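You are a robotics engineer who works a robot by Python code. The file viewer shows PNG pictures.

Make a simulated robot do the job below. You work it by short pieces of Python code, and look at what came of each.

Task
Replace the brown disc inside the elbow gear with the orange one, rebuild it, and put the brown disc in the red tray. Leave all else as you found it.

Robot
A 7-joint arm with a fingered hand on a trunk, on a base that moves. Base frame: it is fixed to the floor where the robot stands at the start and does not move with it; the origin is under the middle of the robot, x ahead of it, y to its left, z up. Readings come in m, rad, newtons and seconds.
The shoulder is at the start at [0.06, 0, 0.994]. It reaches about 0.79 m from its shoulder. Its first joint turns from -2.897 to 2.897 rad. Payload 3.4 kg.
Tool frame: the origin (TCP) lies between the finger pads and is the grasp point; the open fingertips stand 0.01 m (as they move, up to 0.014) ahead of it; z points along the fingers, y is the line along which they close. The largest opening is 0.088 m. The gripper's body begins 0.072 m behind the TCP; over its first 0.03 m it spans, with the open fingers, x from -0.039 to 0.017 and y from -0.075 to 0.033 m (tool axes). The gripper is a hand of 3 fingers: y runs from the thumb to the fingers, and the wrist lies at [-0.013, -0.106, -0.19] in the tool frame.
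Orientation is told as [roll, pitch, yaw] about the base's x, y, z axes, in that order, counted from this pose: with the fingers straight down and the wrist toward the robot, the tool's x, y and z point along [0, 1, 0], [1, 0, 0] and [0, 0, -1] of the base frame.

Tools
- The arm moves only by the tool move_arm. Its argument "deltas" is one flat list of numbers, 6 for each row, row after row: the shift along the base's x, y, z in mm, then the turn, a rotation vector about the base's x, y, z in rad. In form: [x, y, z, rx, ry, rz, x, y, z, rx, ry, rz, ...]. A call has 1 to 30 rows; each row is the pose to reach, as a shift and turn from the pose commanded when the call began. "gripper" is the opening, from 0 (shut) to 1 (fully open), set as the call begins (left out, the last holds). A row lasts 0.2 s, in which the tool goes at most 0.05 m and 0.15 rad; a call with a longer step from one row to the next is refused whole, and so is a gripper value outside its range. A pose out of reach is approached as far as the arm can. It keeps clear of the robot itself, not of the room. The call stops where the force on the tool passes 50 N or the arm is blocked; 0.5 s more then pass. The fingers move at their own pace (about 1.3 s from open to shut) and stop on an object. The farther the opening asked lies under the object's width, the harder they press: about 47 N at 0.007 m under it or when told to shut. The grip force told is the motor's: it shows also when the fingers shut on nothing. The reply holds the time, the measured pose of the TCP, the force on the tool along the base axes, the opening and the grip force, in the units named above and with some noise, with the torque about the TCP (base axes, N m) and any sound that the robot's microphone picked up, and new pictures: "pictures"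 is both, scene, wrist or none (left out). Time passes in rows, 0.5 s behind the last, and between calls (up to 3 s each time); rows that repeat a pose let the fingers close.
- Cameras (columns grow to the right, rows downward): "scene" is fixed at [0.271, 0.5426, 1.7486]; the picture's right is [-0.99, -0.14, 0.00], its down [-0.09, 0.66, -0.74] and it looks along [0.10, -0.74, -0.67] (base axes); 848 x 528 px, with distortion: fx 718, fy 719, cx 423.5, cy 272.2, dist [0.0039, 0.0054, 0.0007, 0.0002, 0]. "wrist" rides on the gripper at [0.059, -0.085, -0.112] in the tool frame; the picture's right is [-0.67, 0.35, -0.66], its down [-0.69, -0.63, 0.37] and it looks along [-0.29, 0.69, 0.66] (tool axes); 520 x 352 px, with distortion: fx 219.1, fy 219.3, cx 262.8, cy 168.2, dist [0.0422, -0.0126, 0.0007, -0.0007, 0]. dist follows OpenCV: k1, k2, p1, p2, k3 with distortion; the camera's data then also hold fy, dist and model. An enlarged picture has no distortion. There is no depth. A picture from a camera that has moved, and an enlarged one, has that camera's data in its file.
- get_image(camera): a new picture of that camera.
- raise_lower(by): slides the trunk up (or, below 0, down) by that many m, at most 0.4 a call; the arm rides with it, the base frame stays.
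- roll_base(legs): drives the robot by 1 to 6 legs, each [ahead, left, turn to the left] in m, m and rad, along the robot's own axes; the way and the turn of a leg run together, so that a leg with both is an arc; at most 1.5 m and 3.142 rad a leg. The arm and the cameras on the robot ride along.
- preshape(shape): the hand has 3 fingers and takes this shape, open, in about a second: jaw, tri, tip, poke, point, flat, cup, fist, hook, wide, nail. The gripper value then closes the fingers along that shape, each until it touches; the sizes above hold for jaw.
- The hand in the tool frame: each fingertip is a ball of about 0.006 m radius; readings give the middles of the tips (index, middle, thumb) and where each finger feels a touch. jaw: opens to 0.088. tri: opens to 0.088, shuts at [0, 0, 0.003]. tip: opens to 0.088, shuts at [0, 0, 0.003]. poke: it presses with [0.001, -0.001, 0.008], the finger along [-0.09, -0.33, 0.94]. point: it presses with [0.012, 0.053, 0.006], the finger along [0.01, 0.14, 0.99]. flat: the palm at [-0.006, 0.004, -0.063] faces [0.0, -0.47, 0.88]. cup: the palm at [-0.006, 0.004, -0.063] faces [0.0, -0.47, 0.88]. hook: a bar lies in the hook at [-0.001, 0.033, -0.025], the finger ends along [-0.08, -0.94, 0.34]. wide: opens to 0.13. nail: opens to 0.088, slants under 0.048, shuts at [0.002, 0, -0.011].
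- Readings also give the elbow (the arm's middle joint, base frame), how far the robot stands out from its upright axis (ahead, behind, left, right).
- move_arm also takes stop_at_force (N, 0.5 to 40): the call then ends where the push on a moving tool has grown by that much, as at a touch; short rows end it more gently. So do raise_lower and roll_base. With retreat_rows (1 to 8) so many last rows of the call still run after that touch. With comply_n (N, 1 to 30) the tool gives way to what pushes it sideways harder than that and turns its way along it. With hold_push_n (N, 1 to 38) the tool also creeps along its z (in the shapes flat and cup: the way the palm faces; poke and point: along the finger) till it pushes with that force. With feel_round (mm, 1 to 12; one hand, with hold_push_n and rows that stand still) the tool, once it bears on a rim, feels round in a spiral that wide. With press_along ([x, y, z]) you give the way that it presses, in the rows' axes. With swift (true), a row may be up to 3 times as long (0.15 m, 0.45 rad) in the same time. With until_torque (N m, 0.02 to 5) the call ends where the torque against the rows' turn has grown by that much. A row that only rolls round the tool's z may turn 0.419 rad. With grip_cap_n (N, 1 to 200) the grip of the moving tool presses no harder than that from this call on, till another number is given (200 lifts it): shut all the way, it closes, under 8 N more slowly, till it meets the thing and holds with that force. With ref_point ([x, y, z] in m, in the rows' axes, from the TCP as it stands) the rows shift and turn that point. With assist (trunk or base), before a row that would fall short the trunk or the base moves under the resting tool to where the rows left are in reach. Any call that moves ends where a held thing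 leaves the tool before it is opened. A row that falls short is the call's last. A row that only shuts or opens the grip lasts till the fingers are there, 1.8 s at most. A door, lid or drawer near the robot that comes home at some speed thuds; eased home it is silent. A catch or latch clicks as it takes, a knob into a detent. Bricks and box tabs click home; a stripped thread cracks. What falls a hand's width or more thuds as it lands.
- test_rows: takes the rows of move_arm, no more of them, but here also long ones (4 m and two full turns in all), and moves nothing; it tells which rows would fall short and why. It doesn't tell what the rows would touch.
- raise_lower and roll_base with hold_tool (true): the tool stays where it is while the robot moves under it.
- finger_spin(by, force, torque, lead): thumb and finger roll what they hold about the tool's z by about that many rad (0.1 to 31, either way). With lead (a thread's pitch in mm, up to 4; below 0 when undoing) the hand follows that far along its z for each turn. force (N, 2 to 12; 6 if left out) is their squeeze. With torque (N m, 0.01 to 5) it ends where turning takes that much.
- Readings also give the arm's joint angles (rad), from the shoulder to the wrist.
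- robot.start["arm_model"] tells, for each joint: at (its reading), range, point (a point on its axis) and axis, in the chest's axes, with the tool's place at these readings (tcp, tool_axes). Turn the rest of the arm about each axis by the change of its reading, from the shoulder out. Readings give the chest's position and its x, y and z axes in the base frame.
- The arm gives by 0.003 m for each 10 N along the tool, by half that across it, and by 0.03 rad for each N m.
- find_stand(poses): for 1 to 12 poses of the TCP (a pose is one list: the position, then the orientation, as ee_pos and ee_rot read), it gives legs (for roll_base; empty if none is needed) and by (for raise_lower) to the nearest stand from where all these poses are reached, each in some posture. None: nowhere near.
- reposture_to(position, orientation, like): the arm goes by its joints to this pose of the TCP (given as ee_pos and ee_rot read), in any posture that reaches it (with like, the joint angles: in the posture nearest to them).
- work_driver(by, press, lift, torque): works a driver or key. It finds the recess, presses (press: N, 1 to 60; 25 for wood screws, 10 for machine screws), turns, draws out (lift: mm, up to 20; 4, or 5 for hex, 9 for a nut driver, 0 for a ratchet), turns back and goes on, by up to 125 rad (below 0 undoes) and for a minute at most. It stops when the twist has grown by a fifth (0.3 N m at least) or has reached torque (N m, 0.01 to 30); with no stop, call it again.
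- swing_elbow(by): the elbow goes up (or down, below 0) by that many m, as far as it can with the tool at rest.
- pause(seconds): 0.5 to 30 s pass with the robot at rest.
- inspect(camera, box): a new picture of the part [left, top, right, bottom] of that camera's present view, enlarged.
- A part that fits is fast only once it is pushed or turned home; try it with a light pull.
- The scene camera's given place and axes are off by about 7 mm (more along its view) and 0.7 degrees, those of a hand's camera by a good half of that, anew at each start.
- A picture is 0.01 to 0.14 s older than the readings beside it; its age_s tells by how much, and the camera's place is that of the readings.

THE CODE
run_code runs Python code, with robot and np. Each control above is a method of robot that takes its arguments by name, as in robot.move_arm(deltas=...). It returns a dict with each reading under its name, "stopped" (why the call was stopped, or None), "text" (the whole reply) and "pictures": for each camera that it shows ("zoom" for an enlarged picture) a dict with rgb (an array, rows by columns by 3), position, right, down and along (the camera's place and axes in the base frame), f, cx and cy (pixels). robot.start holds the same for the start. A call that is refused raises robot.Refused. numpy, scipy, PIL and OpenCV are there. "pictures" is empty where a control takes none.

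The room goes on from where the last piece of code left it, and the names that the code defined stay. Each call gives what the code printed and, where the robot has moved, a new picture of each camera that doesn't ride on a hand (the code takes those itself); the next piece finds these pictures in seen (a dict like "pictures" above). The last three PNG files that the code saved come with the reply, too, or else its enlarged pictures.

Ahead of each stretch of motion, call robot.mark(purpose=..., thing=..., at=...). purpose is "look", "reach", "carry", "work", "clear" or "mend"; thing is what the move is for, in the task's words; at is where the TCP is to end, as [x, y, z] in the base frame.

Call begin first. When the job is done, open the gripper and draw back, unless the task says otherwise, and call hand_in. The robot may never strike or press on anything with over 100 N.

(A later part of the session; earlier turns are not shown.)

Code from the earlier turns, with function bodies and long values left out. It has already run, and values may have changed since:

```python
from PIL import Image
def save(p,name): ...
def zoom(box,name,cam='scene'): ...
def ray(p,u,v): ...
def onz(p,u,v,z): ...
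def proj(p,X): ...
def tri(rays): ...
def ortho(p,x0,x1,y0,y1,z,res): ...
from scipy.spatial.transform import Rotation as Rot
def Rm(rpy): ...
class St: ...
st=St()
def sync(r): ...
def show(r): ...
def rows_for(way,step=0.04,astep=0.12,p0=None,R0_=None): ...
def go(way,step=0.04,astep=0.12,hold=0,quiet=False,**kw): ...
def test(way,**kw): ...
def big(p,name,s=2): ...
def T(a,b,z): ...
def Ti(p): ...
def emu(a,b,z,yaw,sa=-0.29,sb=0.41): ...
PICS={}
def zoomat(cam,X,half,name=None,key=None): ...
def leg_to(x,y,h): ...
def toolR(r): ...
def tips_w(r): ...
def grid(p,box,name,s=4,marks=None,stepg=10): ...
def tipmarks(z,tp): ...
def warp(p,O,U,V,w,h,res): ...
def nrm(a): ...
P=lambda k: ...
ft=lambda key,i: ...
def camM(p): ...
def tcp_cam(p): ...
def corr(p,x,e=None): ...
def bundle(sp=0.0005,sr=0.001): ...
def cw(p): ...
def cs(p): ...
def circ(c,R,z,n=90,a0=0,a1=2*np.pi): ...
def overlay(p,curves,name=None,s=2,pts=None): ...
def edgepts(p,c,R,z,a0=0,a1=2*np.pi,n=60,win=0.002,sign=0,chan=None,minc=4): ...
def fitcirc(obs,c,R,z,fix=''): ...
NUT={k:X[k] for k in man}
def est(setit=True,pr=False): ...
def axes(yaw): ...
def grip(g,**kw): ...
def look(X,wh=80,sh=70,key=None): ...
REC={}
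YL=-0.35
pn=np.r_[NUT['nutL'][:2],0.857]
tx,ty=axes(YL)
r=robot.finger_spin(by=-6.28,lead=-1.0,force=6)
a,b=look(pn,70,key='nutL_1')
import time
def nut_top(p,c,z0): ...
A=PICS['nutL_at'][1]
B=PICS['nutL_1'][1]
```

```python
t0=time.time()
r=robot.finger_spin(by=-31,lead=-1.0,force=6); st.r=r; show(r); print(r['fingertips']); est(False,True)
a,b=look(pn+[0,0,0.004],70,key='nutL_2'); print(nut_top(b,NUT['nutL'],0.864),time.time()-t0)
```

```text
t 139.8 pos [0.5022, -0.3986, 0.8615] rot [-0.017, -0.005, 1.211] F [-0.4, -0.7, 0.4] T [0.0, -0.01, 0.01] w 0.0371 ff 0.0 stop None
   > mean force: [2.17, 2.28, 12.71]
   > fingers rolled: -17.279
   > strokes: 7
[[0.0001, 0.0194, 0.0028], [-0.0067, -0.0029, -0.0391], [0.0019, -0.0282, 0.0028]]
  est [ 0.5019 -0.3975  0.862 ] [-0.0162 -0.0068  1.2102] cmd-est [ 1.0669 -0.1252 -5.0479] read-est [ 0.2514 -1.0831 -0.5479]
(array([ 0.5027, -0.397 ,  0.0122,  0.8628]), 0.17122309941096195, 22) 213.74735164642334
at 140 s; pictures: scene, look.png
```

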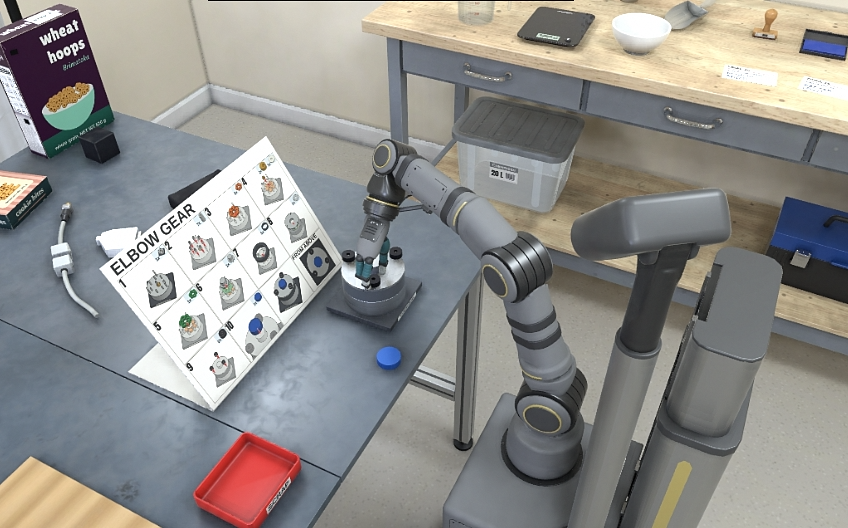

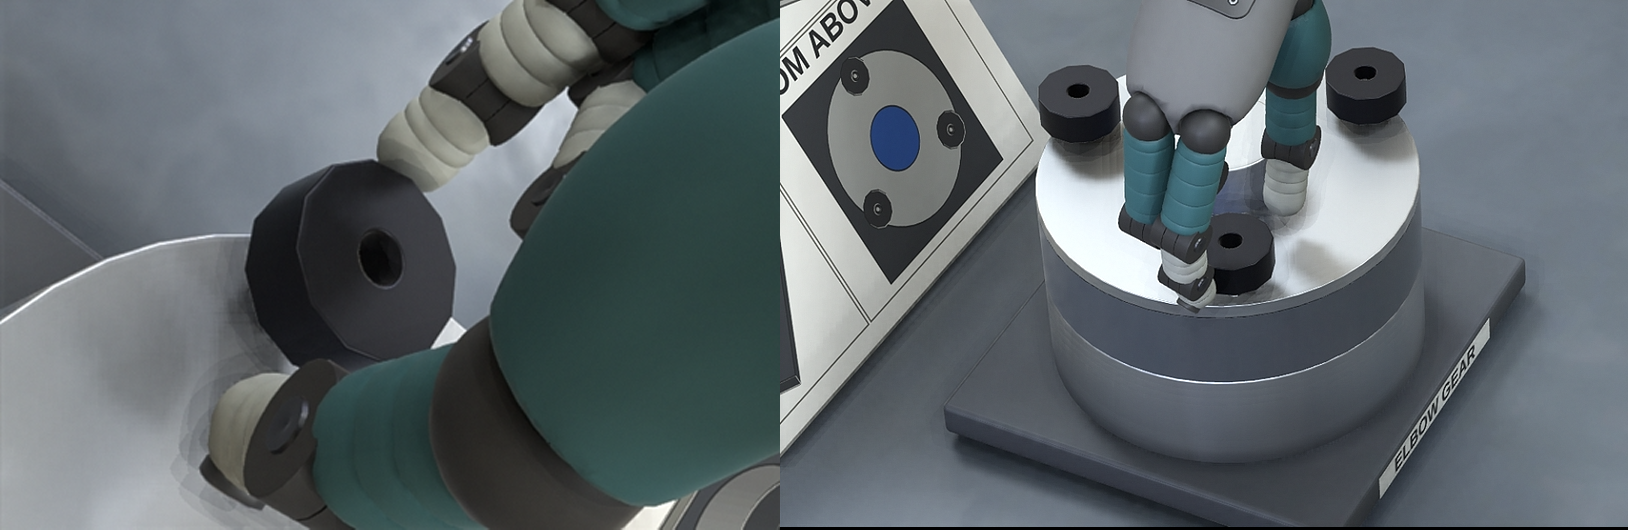

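```python
print(st.r['text']); print({k:v for k,v in st.r.items() if k not in ('text','pictures')}.keys())
```

```text
time: 139.8
ee_pos: [0.5022, -0.3986, 0.8615]
ee_rot: [-0.017, -0.005, 1.211]
force: [-0.4, -0.7, 0.4]
mean force: [2.17, 2.28, 12.71]
torque: [0.0, -0.01, 0.01]
grip_width: 0.0371
finger_force: 0.0
shape: tip
fingertips: [[0.0001, 0.0194, 0.0028], [-0.0067, -0.0029, -0.0391], [0.0019, -0.0282, 0.0028]]
joint angles: [-0.051, 0.229, -0.52, 1.384, 0.723, 1.805, -1.936]
elbow: [0.253, -0.2862, 1.0184]
trunk travel left (down, up): [-0.248, 0.342]
robot x, y, heading: [0.1191, -0.2245, -0.329]
stands out: [0.477, 0.271, 0.281, 0.263]
chest position: [0.1157, -0.2236, 0.7752]
chest axes: [[0.9458, -0.3246, 0.0003], [0.3246, 0.9458, -0.0004], [-0.0002, 0.0004, 1.0]]
fingers rolled: -17.279
strokes: 7
dict_keys(['stopped', 'time', 'ee_pos', 'ee_rot', 'force', 'mean force', 'torque', 'grip_width', 'finger_force', 'shape', 'fingertips', 'joint angles', 'elbow', 'trunk travel left (down, up)', 'robot x, y, heading', 'stands out', 'chest position', 'chest axes', 'fingers rolled', 'strokes'])
at 140 s; pictures: none, as the robot has not moved
```

```python
est()
r=go([(np.r_[NUT['nutL'][:2],0.8612],YL)],astep=0.14); est(False,True)
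def spin(by,lead,**kw):
    t0=time.time(); r=robot.finger_spin(by=by,lead=lead,**kw); st.r=r; show(r); print(r['fingertips'],'wall',time.time()-t0); est(False,True); return r
r=spin(-31,-1.0,force=6)
a,b=look(pn+[0,0,0.006],70,key='nutL_3'); print(nut_top(b,NUT['nutL'],0.866))
```

```text
t 142.7 pos [0.5041, -0.3987, 0.8594] rot [-0.001, -0.008, -0.353] F [-0.2, 0.1, 0.0] T [-0.01, 0.01, 0.03] w 0.0298 ff 0.0 stop None
   > joints allow a turn about the tool's z of: [2.094, -1.92]
  est [ 0.5048 -0.3972  0.8608] [ 0.0001 -0.0094 -0.3516] cmd-est [-2.0535  0.2141  0.4012] read-est [-0.6708 -1.4849 -1.3988]
t 161.6 pos [0.5039, -0.3977, 0.8662] rot [-0.008, -0.004, 1.216] F [-0.3, -0.3, 0.6] T [-0.02, 0.0, -0.03] w 0.0184 ff 5.9 stop it has come off its thread and is still held
   > touch: [[-0.0012, 0.0126, 0.0039], -, [-0.0015, -0.0131, 0.0011]]
   > fingers rolled: -4.712
   > strokes: 3
   > stopped: it has come off its thread and is still held
[[-0.0002, 0.0154, 0.004], [-0.0064, -0.0006, -0.0496], [-0.001, -0.0184, 0.0017]] wall 52.946529388427734
  est [ 0.5027 -0.3976  0.8653] [-0.0066 -0.0045  1.2167] cmd-est [ 0.0346  0.6243 -4.0739] read-est [ 1.2173 -0.0747  0.9261]
(array([ 0.5027, -0.397 ,  0.0122,  0.8651]), 2.04796117201621, 20)
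at 162 s; pictures: scene, look.png
```

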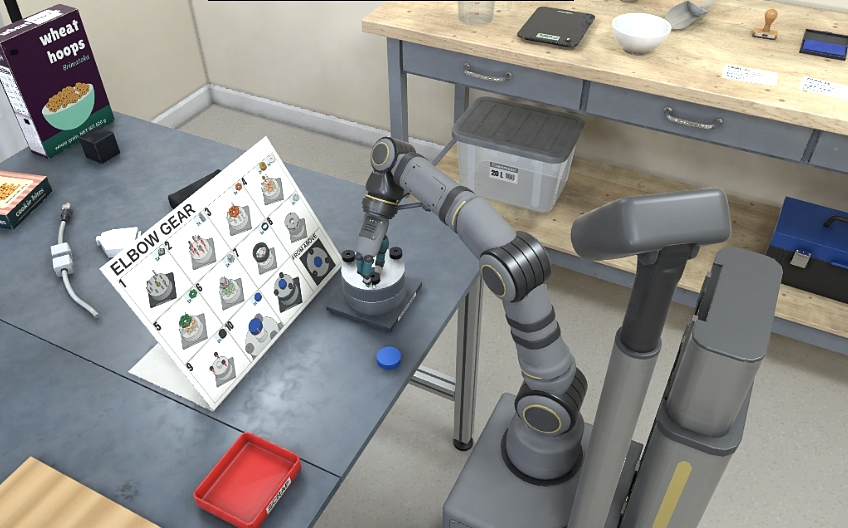

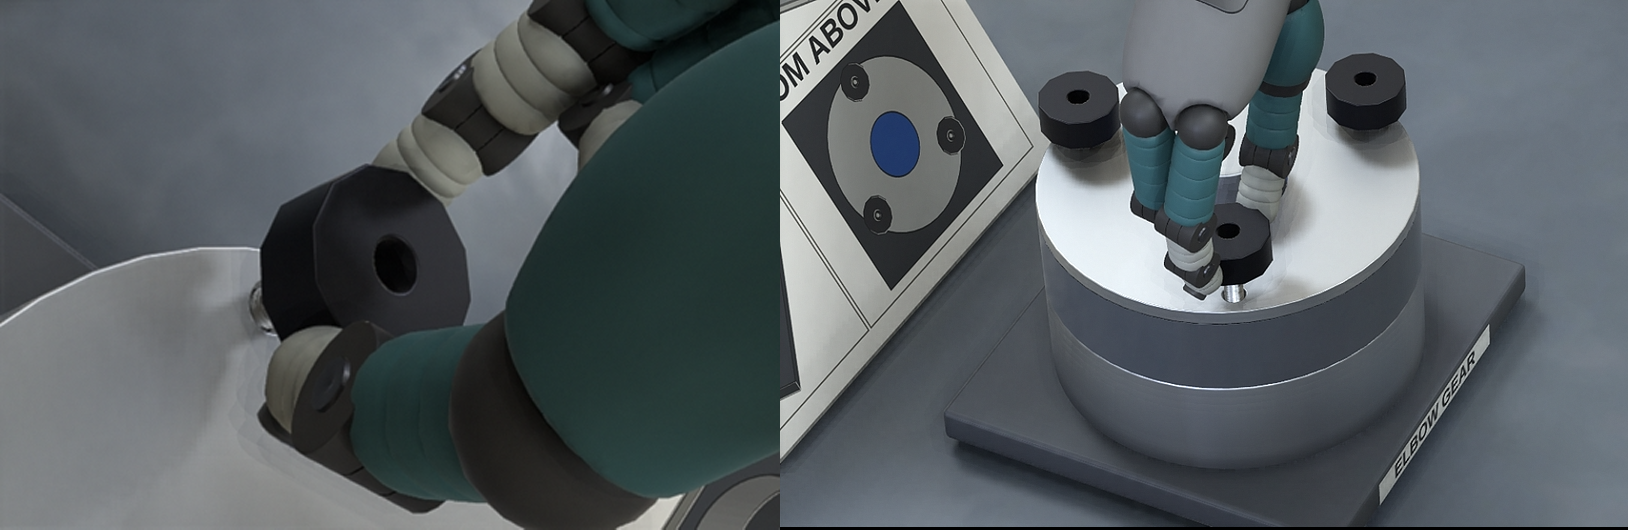

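```python
t,Q=est()
SPOT={'nutL':T(0.075,0.195,0.776),'nutF':T(0.075,0.14,0.776),'nutR':T(0.075,0.085,0.776)}
sp=SPOT['nutL']; YS=-0.8
robot.mark(purpose='carry',thing='left thumb nut',at=list(sp))
r=go([(t+[0,0,0.012],None,0.004),(t+[0,0,0.03],None,0.012),(np.r_[sp[:2]*0.8+t[:2]*0.2,0.89],-0.4),(sp+[0,0,0.07],-0.65),(sp+[0,0,0.012],YS,0.025)],astep=0.14)
print(r['fingertips']); est(False,True)
a,b=look(st.p,70,key='nutL_4')
```

```text
t 166.5 pos [0.396, -0.5411, 0.7907] rot [0.003, 0.001, -0.795] F [0.0, -0.1, -0.7] T [0.05, -0.04, 0.02] w 0.0181 ff 10.3 stop None
   > touch: [[-0.0003, 0.012, 0.0044], -, [0.0001, -0.0135, 0.0024]]
   > joints allow a turn about the tool's z of: [2.618, -2.269]
[[-0.0002, 0.0154, 0.004], [-0.0064, -0.0006, -0.0496], [-0.0002, -0.0161, 0.002]]
  est [ 0.3964 -0.5402  0.791 ] [ 0.0034  0.0011 -0.7963] cmd-est [-0.0276 -1.9822 -3.0113] read-est [-0.3595 -0.9319 -0.3113]
at 166 s; pictures: scene, look.png
```

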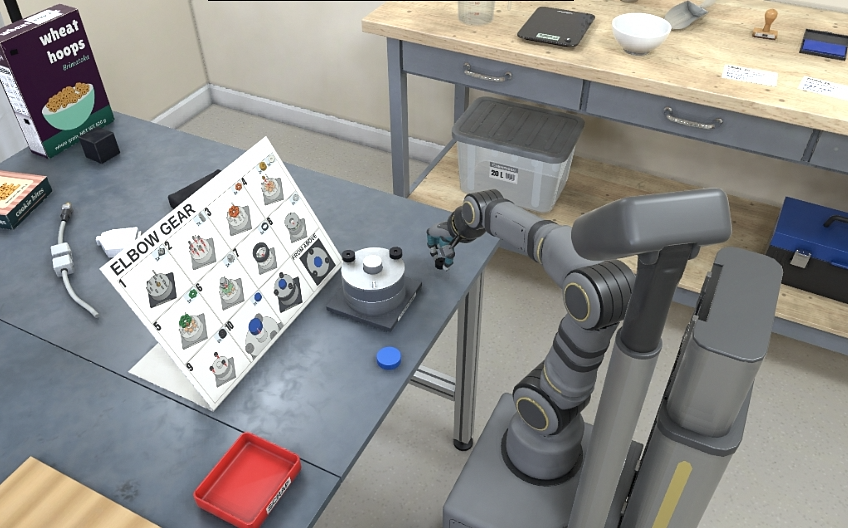

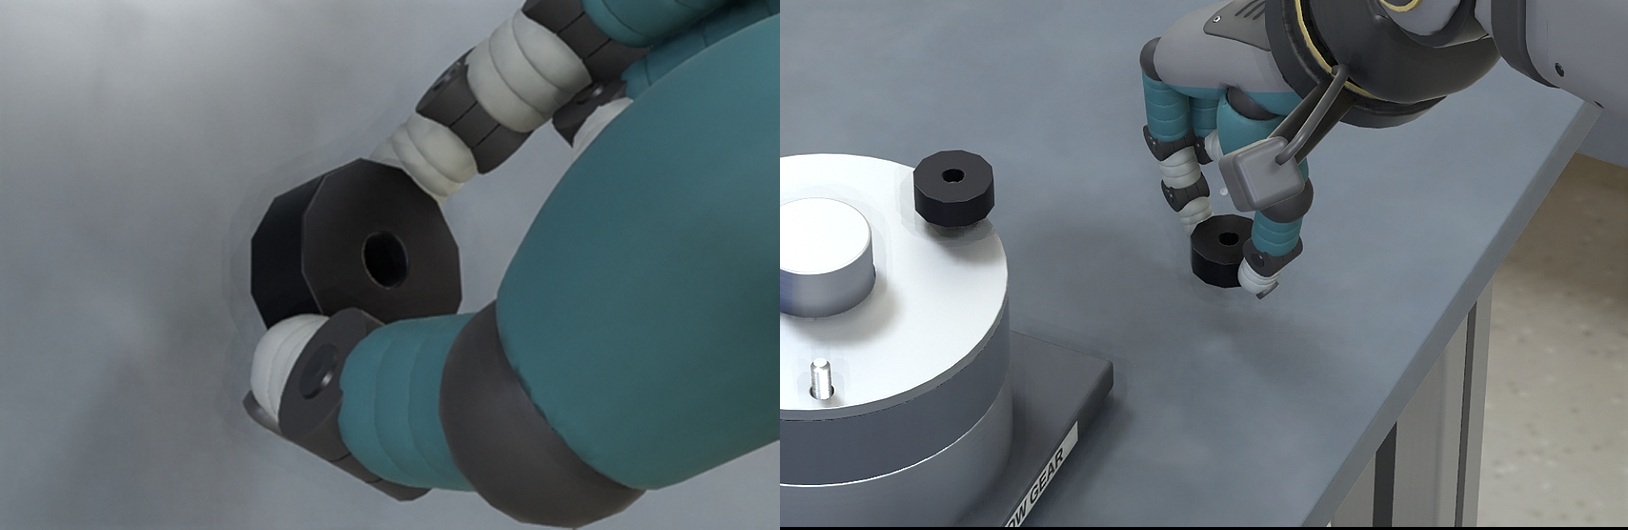

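```python
def setdown(depth=0.02,f=2,step=0.003):
    t=st.p.copy()
    r=go([(t-[0,0,depth],None,step)],stop_at_force=f); t,Q=est(True,True); return t,Q,r
t,Q,r=setdown(0.019); REC['nutL_put']=(t.copy(),Q)
if r['stopped']:
    robot.mark(purpose='clear',thing='left thumb nut',at=list(t+[0,0,0.08]))
    grip(0.42)
    pn=np.r_[NUT['nutF'][:2],0.857]; YF=-0.75
    robot.mark(purpose='reach',thing='far thumb nut',at=list(pn))
    r=go([(t+[0,0,0.03],YS,0.03),(t+[0.01,0.005,0.09],YS),(np.r_[(t[:2]+pn[:2])/2,0.895],YF),(pn+[0,0,0.03],YF),(pn+[0,0,0.014],YF,0.016)])
    est(False,True)
    a,b=look(pn,70,key='nutF_pre')
    z=zoomat('scene',REC['nutL_put'][0],70,'g1.png')
```

```text
t 168.6 pos [0.3967, -0.5424, 0.7746] rot [0.003, 0.001, -0.795] F [0.4, 0.9, 0.7] T [0.01, 0.02, 0.02] w 0.018 ff 9.8 stop stopped in row 7: the force on the tool changed by as much as was asked; the commanded pose now lies on the row's line, as far along as the tool got
   > touch: [[-0.0006, 0.0122, 0.0042], -, [-0.0008, -0.013, 0.0016]]
   > joints allow a turn about the tool's z of: [2.793, -2.443]
   > stopped in row 7: the force on the tool changed by as much as was asked; the commanded pose now lies on the row's line, as far along as the tool got
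  est [ 0.397  -0.5429  0.776 ] [ 0.001  -0.0022 -0.7952] cmd-est [-0.3383  0.4943 -1.4267] read-est [-0.3383  0.4943 -1.4267]
t 170.2 pos [0.397, -0.5426, 0.7745] rot [0.003, 0.001, -0.795] F [-0.2, 0.7, 0.5] T [0.01, 0.01, 0.04] w 0.0359 ff 0.1 stop None
   > mean force: [-0.25, 0.14, 0.04]
   > joints allow a turn about the tool's z of: [2.793, -2.443]
   tips [[-0.0002, 0.0251, 0.0043], [-0.007, -0.0026, -0.0402], [0.0002, -0.0249, 0.0022]]
t 172.7 pos [0.5655, -0.4625, 0.8678] rot [-0.001, -0.001, -0.753] F [0.7, 0.9, -0.1] T [0.03, -0.01, -0.02] w 0.0353 ff 0.1 stop None
   > joints allow a turn about the tool's z of: [1.571, -1.92]
  est [ 0.5654 -0.4612  0.8689] [-0.0012 -0.0001 -0.7526] cmd-est [-1.3954 -1.7856  2.1142] read-est [ 0.0688 -1.3217 -1.0858]
at 173 s; pictures: scene, look.png, g1.png
```

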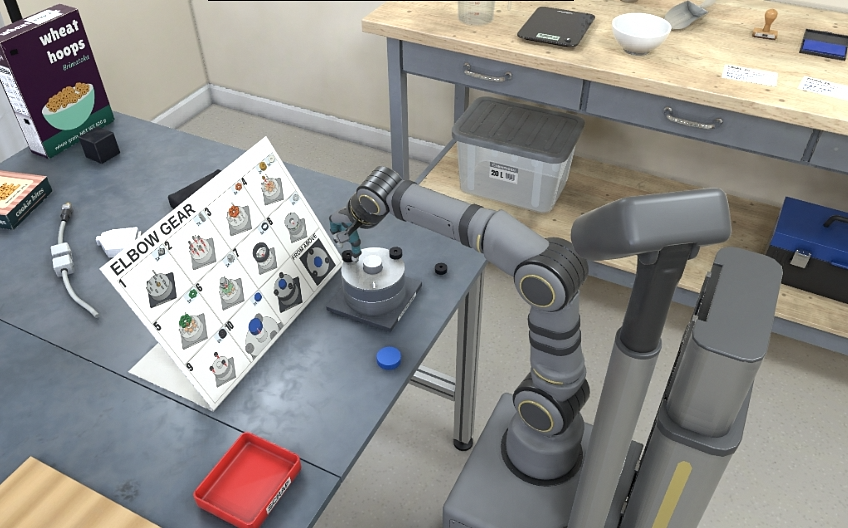

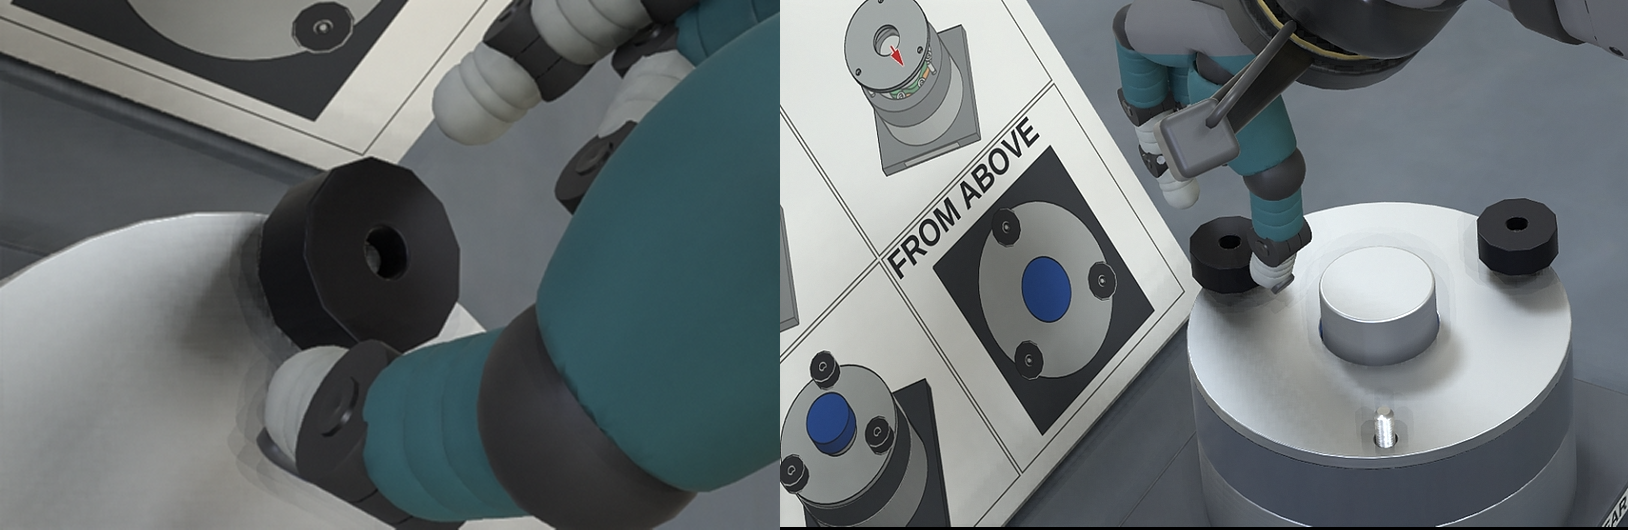

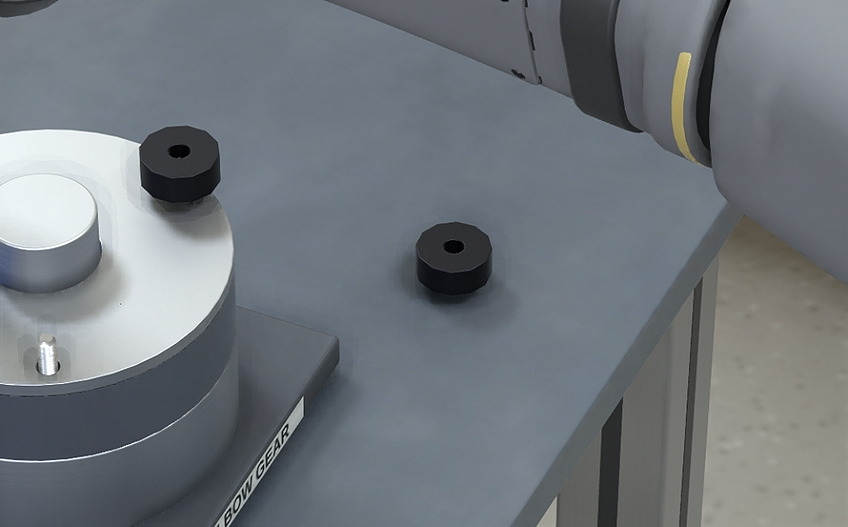

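```python
est()
r=go([(pn,YF,0.006)]); est(False,True)
robot.mark(purpose='work',thing='far thumb nut',at=list(pn+[0,0,0.005]))
r=spin(-15.708,-1.0,force=6)
a,b=look(pn+[0,0,0.003],70,key='nutF_1'); print(nut_top(b,NUT['nutF'],0.8615))
```

```text
t 173.7 pos [0.5611, -0.465, 0.8566] rot [-0.001, -0.003, -0.753] F [0.3, 0.8, 0.3] T [-0.02, 0.01, -0.02] w 0.0353 ff 0.0 stop None
   > joints allow a turn about the tool's z of: [1.571, -1.92]
  est [ 0.5625 -0.4641  0.8578] [-0.0014 -0.0027 -0.7517] cmd-est [ 1.5131  1.1074 -0.8176] read-est [-1.4228 -0.9286 -1.2176]
t 238.0 pos [0.5643, -0.4641, 0.8595] rot [-0.007, -0.002, 0.814] F [0.5, -0.3, 0.1] T [0.01, 0.03, 0.0] w 0.0299 ff 0.0 stop None
   > mean force: [0.11, 0.0, -0.12]
   > fingers rolled: -9.948
   > strokes: 7
[[0.0002, 0.022, 0.0042], [-0.007, -0.0026, -0.0402], [-0.0002, -0.0222, 0.0032]] wall 188.76772594451904
  est [ 0.5645 -0.4644  0.8586] [-0.0074 -0.004   0.8135] cmd-est [-0.4333  1.4362 -1.5773] read-est [-0.1691  0.3002  0.9227]
(array([ 0.564 , -0.463 ,  0.0122,  0.8606]), 0.10946264322153967, 30)
at 238 s; pictures: scene, look.png
```

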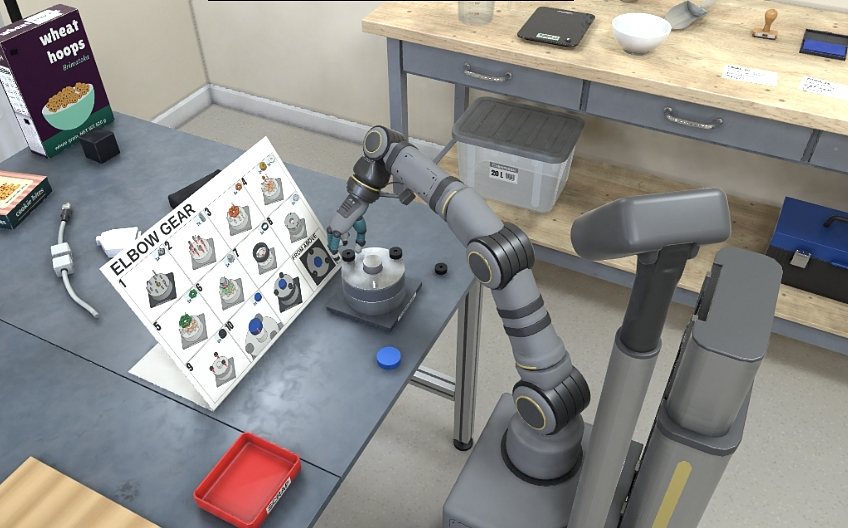

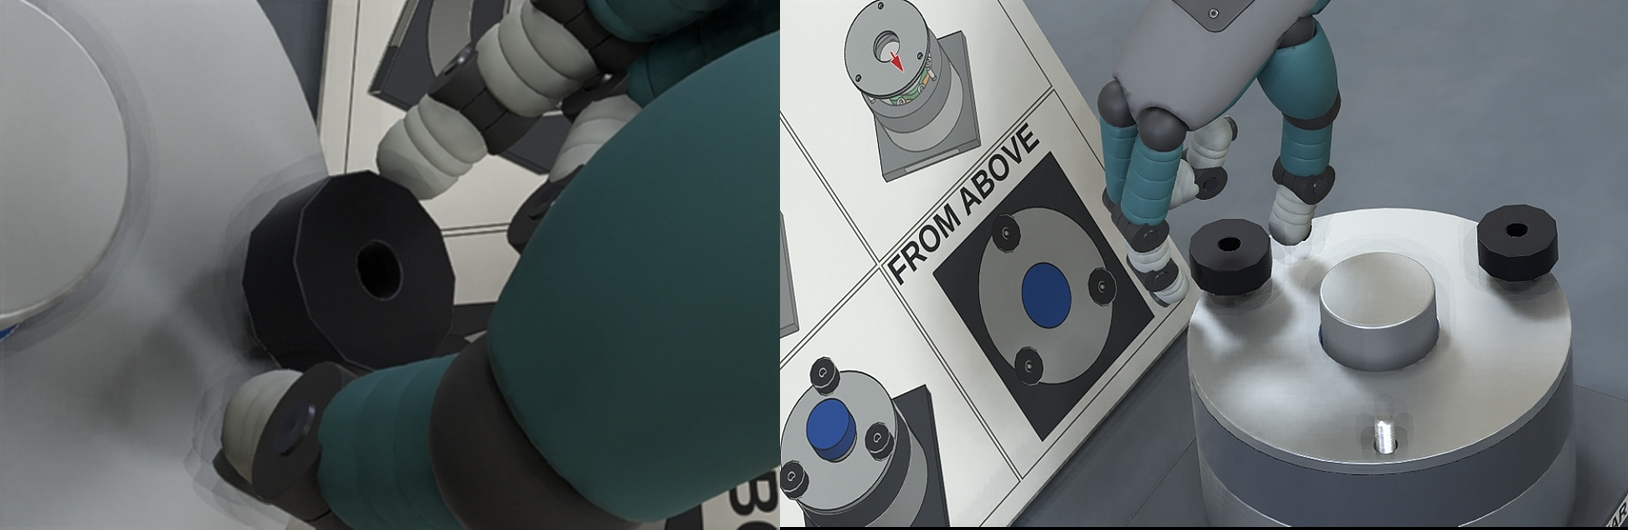

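```python
r=spin(-31,-1.0,force=6)
a,b=look(pn+[0,0,0.003],70,key='nutF_2'); print(nut_top(b,NUT['nutF'],0.8625))
```

```text
t 308.5 pos [0.5646, -0.4656, 0.8612] rot [-0.017, -0.012, 0.817] F [0.5, 0.1, -0.1] T [-0.01, 0.01, -0.03] w 0.0267 ff 0.1 stop None
   > mean force: [-0.3, 0.26, -0.07]
   > fingers rolled: -9.425
   > strokes: 7
[[0.0008, 0.0198, 0.003], [-0.007, -0.0026, -0.0402], [-0.0003, -0.0208, 0.0033]] wall 193.38060760498047
  est [ 0.5633 -0.4638  0.8624] [-0.0199 -0.0105  0.8169] cmd-est [ 0.7364  0.8246 -5.3915] read-est [ 1.3006 -1.8115 -1.1915]
(array([ 0.564 , -0.463 ,  0.0122,  0.8621]), 0.1190104492287741, 30)
at 309 s; pictures: scene, look.png
```

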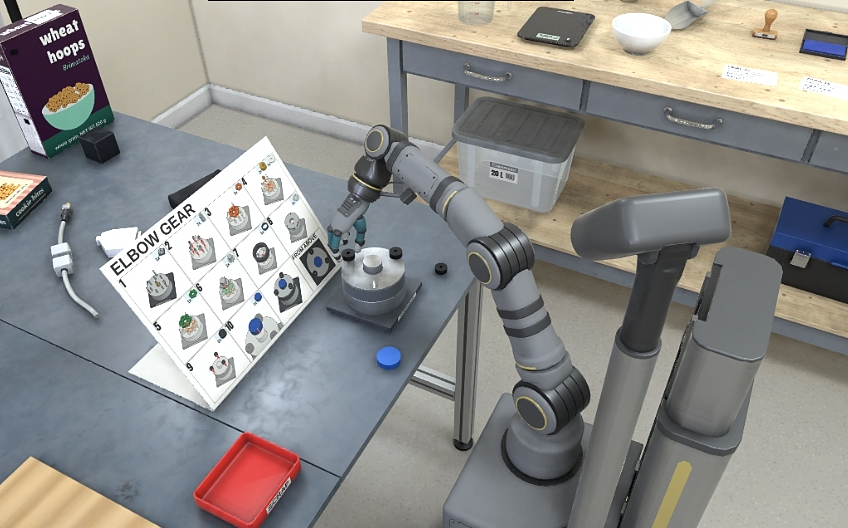

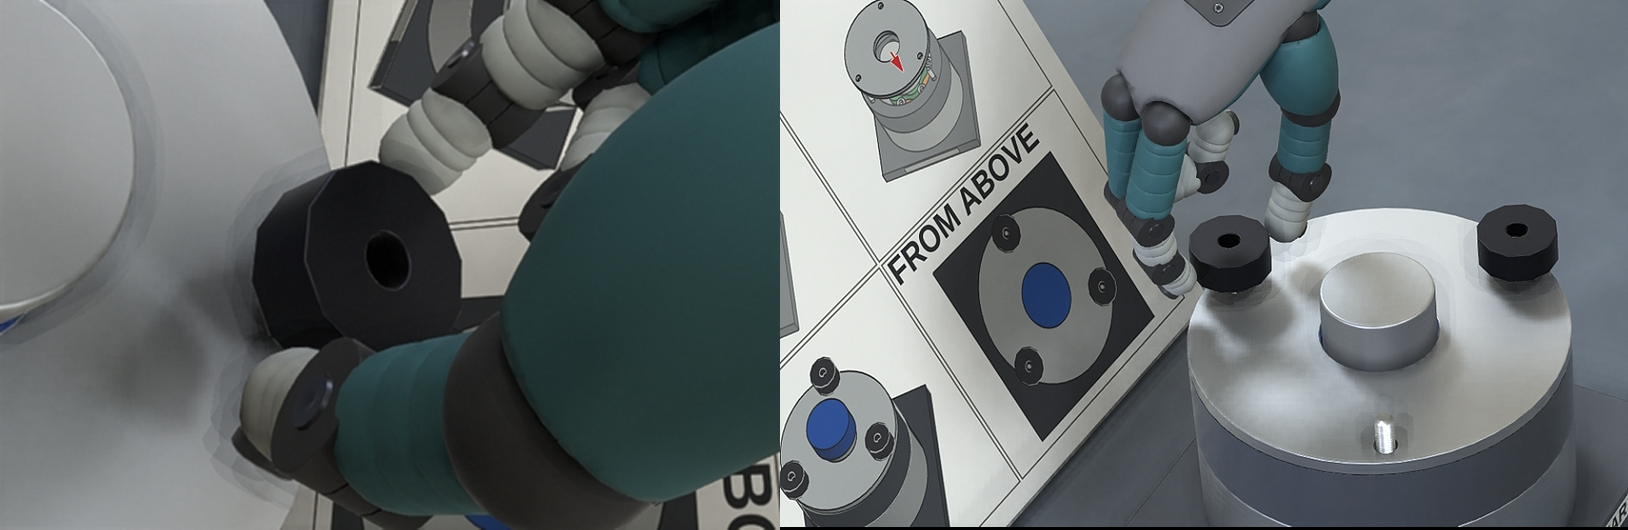

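```python
r=spin(-31,-1.0,force=6)
a,b=look(pn+[0,0,0.005],70,key='nutF_3'); print(nut_top(b,NUT['nutF'],0.8645))
```

```text
t 366.3 pos [0.5653, -0.4649, 0.8666] rot [-0.016, -0.019, 0.808] F [-0.1, 0.7, -0.4] T [0.01, 0.01, -0.03] w 0.0216 ff 5.7 stop it has come off its thread and is still held
   > touch: [[-0.0003, 0.0113, 0.0025], -, [-0.0001, -0.0127, 0.0022]]
   > fingers rolled: -8.378
   > strokes: 6
   > stopped: it has come off its thread and is still held
[[0.0006, 0.0162, 0.0035], [-0.0073, -0.0012, -0.0489], [-0.0005, -0.017, 0.0023]] wall 112.860759973526
  est [ 0.5634 -0.4652  0.8676] [-0.016  -0.0183  0.8106] cmd-est [  0.626    2.2609 -10.6305] read-est [ 1.8902  0.3248 -1.0305]
(array([ 0.564 , -0.463 ,  0.0122,  0.8674]), 0.25929385063691057, 7)
at 366 s; pictures: scene, look.png
```

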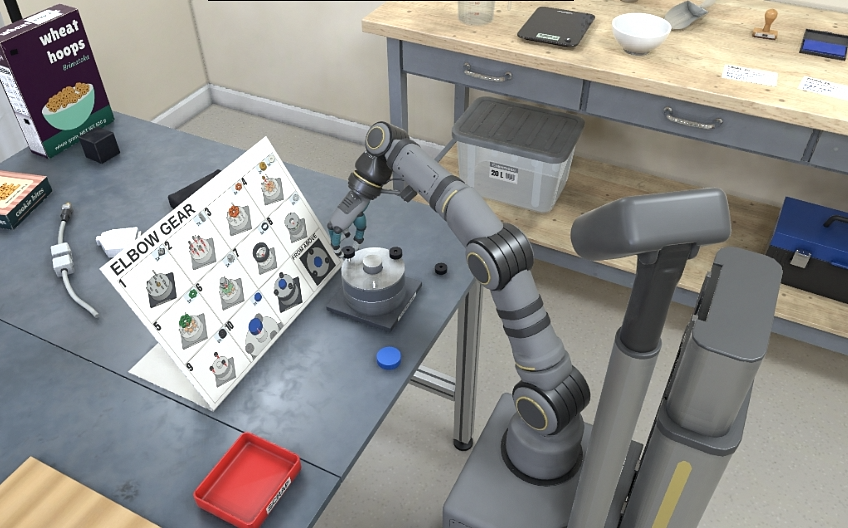

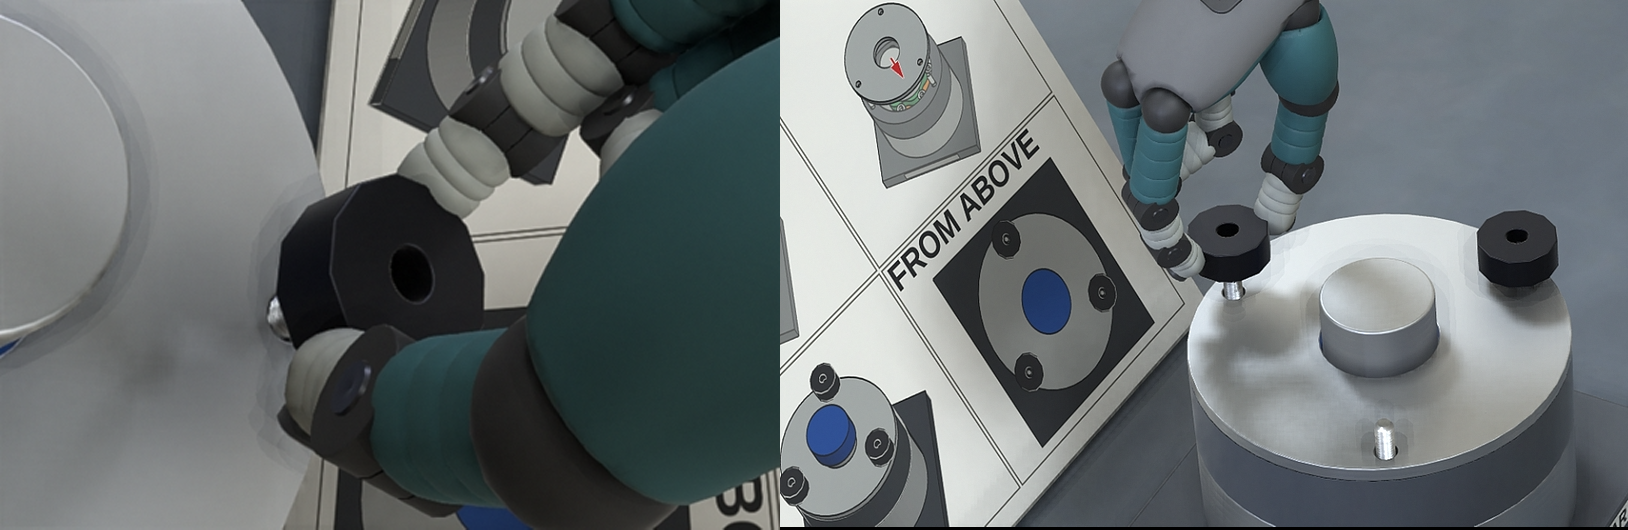

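```python
def half():
    p0,Q0=st.p.copy(),st.R; t,Q=est(False,True)
    st.p=(p0+t)/2; st.R=Rot.from_rotvec((Q*Q0.inv()).as_rotvec()/2)*Q0; return t,Q
t,Q=est()
sp=SPOT['nutF']
robot.mark(purpose='carry',thing='far thumb nut',at=list(sp))
r=go([(t+[0,0,0.012],None,0.004),(t+[0,0,0.028],None,0.012),(np.r_[sp[:2]*0.8+t[:2]*0.2,0.885],-0.45),(sp+[0,0,0.07],-0.65),(sp+[0,0,0.010],YS,0.025)],astep=0.14)
est(False,True)
t,Q,r=setdown(0.018); REC['nutF_put']=(t.copy(),Q)
a,b=look(st.p,70,key='nutF_4')
```

```text
t 370.7 pos [0.3781, -0.594, 0.7855] rot [0.003, -0.001, -0.801] F [-0.9, 0.7, 0.6] T [-0.01, -0.01, 0.03] w 0.0203 ff 10.1 stop None
   > touch: [[-0.0004, 0.0123, 0.0033], -, [-0.0001, -0.0128, 0.0016]]
   > joints allow a turn about the tool's z of: [2.618, -2.094]
  est [ 0.3779 -0.5913  0.7863] [ 0.0036 -0.0016 -0.8002] cmd-est [ 0.8837 -2.9405 -0.3237] read-est [ 0.2114 -2.6686 -0.8237]
t 372.4 pos [0.3787, -0.593, 0.7758] rot [0.003, 0.0, -0.801] F [-0.5, 0.4, 1.3] T [-0.03, -0.01, 0.01] w 0.0209 ff 10.1 stop stopped in row 6: the force on the tool changed by as much as was asked; the commanded pose now lies on the row's line, as far along as the tool got
   > touch: [[-0.0003, 0.0121, 0.003], -, [0.0011, -0.0124, 0.0021]]
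   > joints allow a turn about the tool's z of: [2.618, -2.094]
   > stopped in row 6: the force on the tool changed by as much as was asked; the commanded pose now lies on the row's line, as far along as the tool got
  est [ 0.3791 -0.5925  0.7762] [ 0.0037 -0.0011 -0.8011] cmd-est [-0.3661 -0.4995 -0.3768] read-est [-0.3661 -0.4995 -0.3768]
at 372 s; pictures: scene, look.png
```

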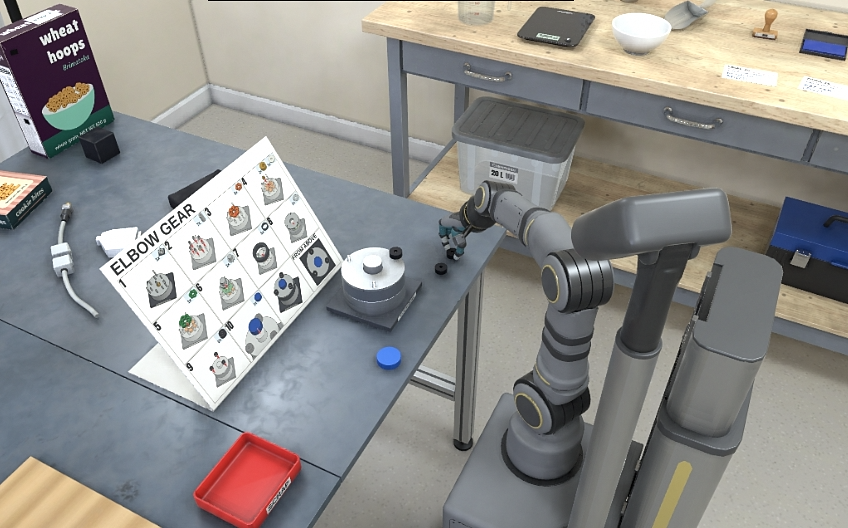

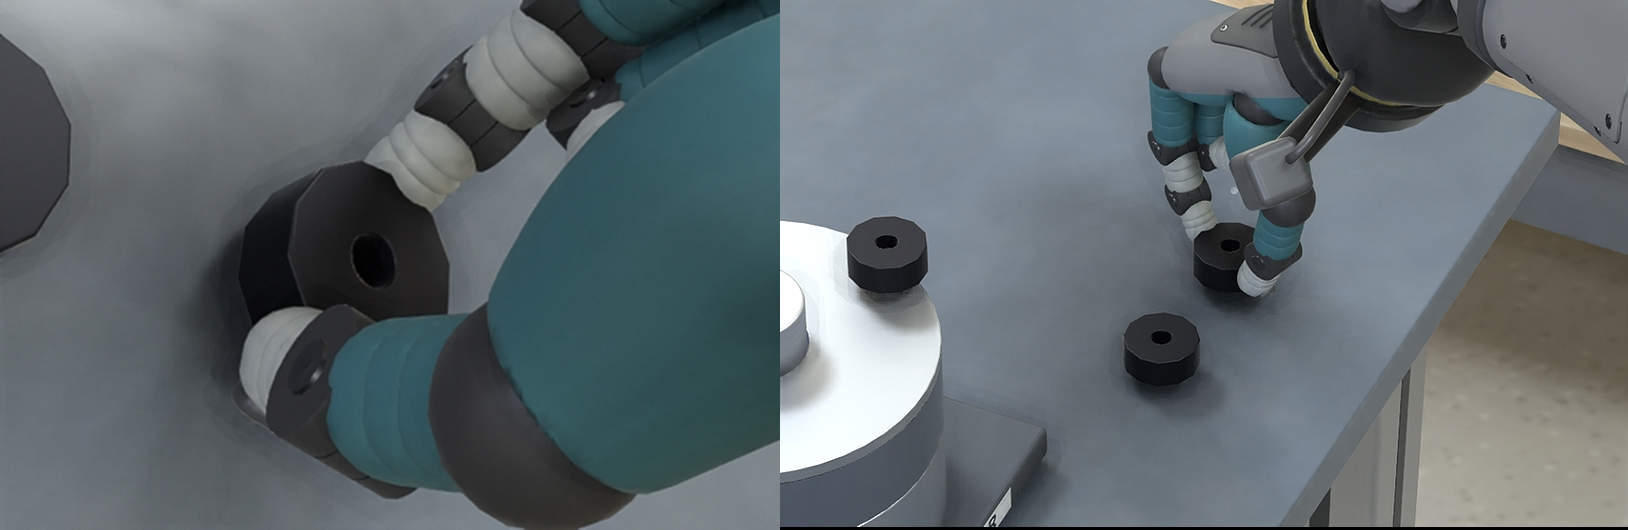

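```python
robot.mark(purpose='clear',thing='far thumb nut',at=list(t+[0,0,0.08]))
grip(0.42)
pn=np.r_[NUT['nutR'][:2],0.857]; YR=-0.7
robot.mark(purpose='reach',thing='right thumb nut',at=list(pn))
r=go([(t+[0,0,0.03],YS,0.03),(t+[0.015,0.015,0.085],YS),(np.r_[(t[:2]+2*pn[:2])/3,0.89],YR),(pn+[0,0,0.028],YR),(pn+[0,0,0.012],YR,0.016),(pn,YR,0.006)])
t,Q=est(False,True); print(t-pn)
a,b=look(pn,70,key='nutR_0')
```

```text
t 373.7 pos [0.379, -0.5933, 0.7754] rot [0.003, 0.0, -0.801] F [0.1, 1.0, -0.4] T [-0.01, -0.02, -0.01] w 0.036 ff 0.1 stop None
   > mean force: [0.02, 0.18, 0.19]
   > joints allow a turn about the tool's z of: [2.618, -2.094]
   tips [[0.0006, 0.0233, 0.0028], [-0.0073, -0.0035, -0.0409], [0.0005, -0.0244, 0.0009]]
t 376.3 pos [0.4763, -0.4827, 0.8567] rot [-0.007, 0.0, -0.702] F [0.1, -0.3, -0.3] T [0.0, -0.02, -0.01] w 0.0371 ff 0.2 stop None
   > joints allow a turn about the tool's z of: [1.92, -1.92]
  est [ 0.4763 -0.4818  0.8576] [-0.006  -0.0015 -0.7003] cmd-est [ 0.1135 -1.5684 -0.5802] read-est [ 0.0259 -0.8922 -0.8802]
[-0.0001  0.0016  0.0006]
at 376 s; pictures: scene, look.png
```

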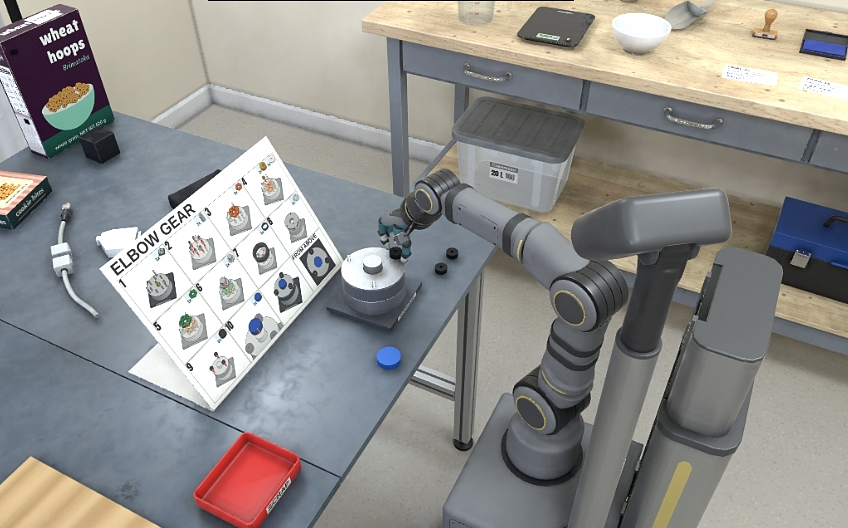

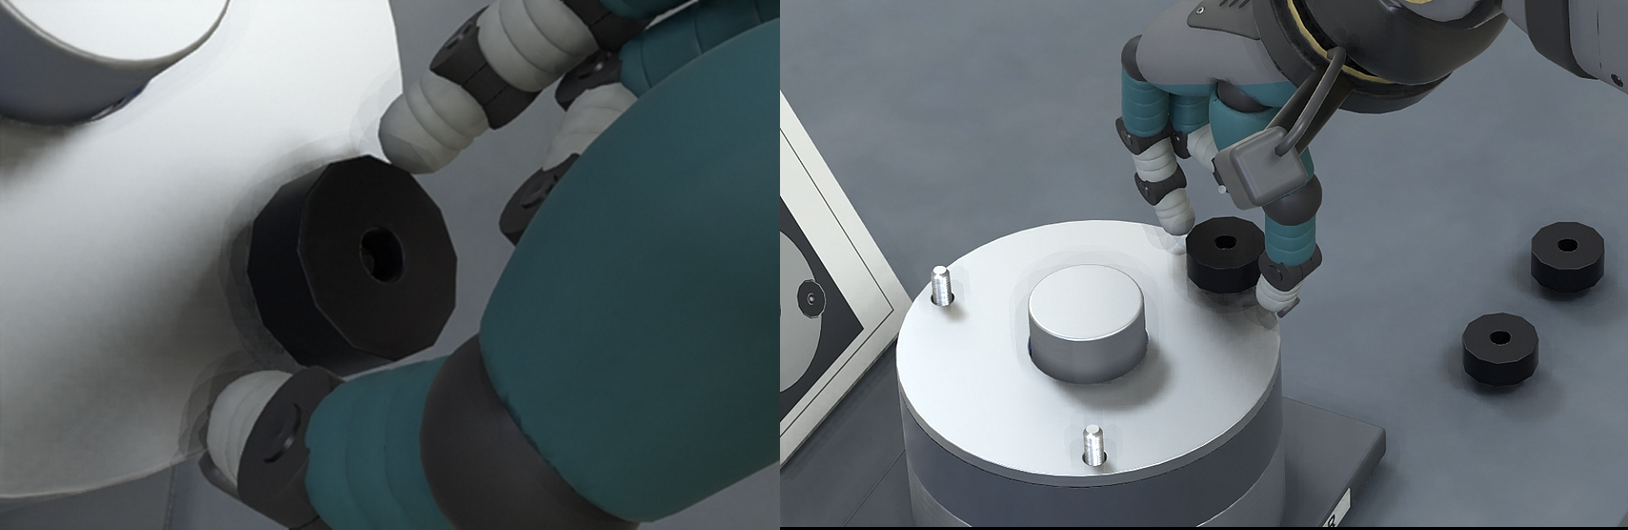

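```python
robot.mark(purpose='work',thing='right thumb nut',at=list(pn+[0,0,0.005]))
r=spin(-31,-1.0,force=6)
a,b=look(pn+[0,0,0.003],70,key='nutR_1'); print(nut_top(b,NUT['nutR'],0.8615))
```

```text
t 450.8 pos [0.4759, -0.4861, 0.8624] rot [-0.016, 0.002, 0.865] F [-1.0, -0.1, -0.3] T [0.01, -0.03, -0.02] w 0.03 ff 0.1 stop None
   > mean force: [0.26, 0.17, -0.34]
   > fingers rolled: -17.279
   > strokes: 7
[[0.0006, 0.02, 0.0033], [-0.0076, -0.0029, -0.0399], [-0.0001, -0.021, 0.0022]] wall 201.06824779510498
  est [ 0.4767 -0.4833  0.8651] [-0.0162  0.0016  0.865 ] cmd-est [-0.3119 -0.0849 -8.1336] read-est [-0.7995 -2.8087 -2.7336]
(array([ 0.4764, -0.4834,  0.0122,  0.8616]), 0.08976055642333833, 30)
at 451 s; pictures: scene, look.png
```

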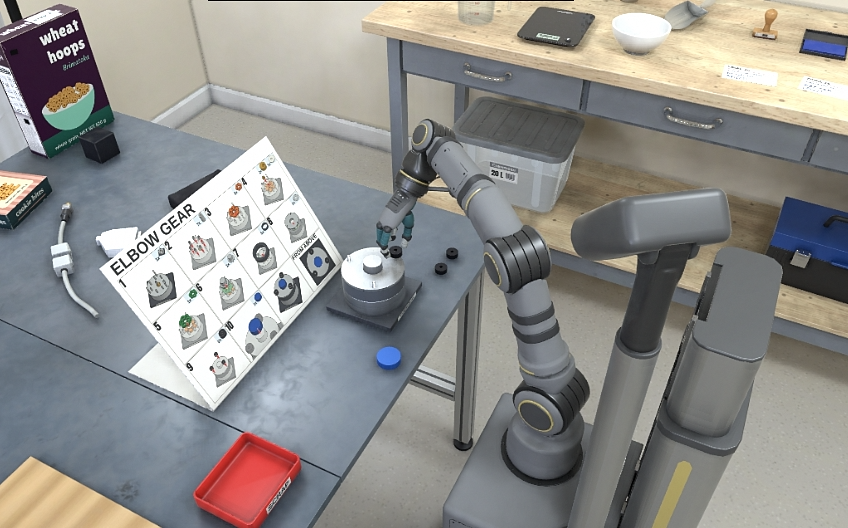

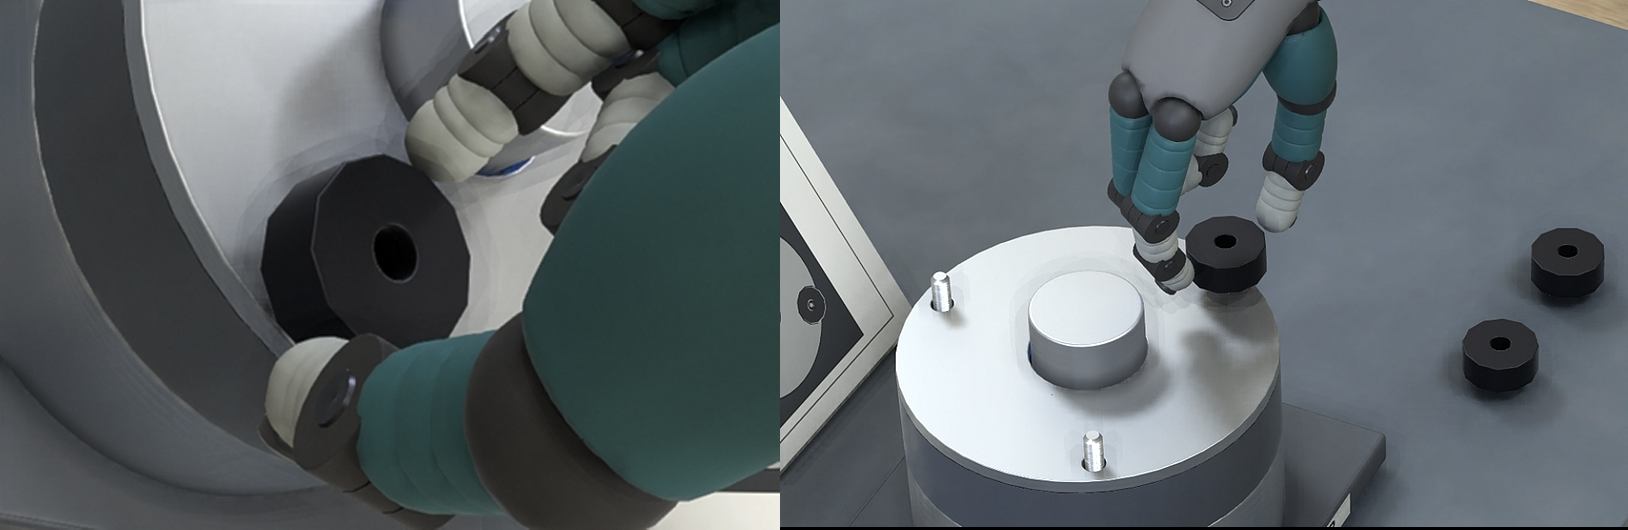

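```python
est()
r=go([(np.r_[NUT['nutR'][:2],0.8595],YR)],astep=0.14); est(False,True)
r=spin(-31,-1.0,force=6)
a,b=look(pn+[0,0,0.006],70,key='nutR_2'); print(nut_top(b,NUT['nutR'],0.866))
```

```text
t 453.8 pos [0.4758, -0.4845, 0.8568] rot [-0.003, -0.002, -0.7] F [-1.0, -0.7, -0.1] T [-0.01, 0.0, -0.02] w 0.03 ff 0.0 stop None
   > joints allow a turn about the tool's z of: [1.92, -1.92]
  est [ 0.4758 -0.4826  0.8583] [-0.0002 -0.0026 -0.7021] cmd-est [ 0.5871 -0.7272  1.1638] read-est [-0.0005 -1.851  -1.5362]
t 499.1 pos [0.4775, -0.4868, 0.8654] rot [0.0, 0.001, 0.871] F [0.2, 0.1, 0.9] T [-0.01, 0.0, 0.02] w 0.0204 ff 6.2 stop it has come off its thread and is still held
   > touch: [[0.0002, 0.0127, 0.0036], -, [0.0005, -0.0129, 0.0012]]
   > fingers rolled: -10.996
   > strokes: 5
   > stopped: it has come off its thread and is still held
[[0.0, 0.0159, 0.0038], [-0.0071, -0.0018, -0.049], [0.0001, -0.0174, 0.002]] wall 107.50096249580383
  est [ 0.4768 -0.4841  0.8659] [-0.002   0.0018  0.8702] cmd-est [-0.4549  0.6782 -6.3665] read-est [ 0.6575 -2.7455 -0.4665]
(array([ 0.4764, -0.4834,  0.0122,  0.869 ]), 0.2339878727777335, 3)
at 499 s; pictures: scene, look.png
```

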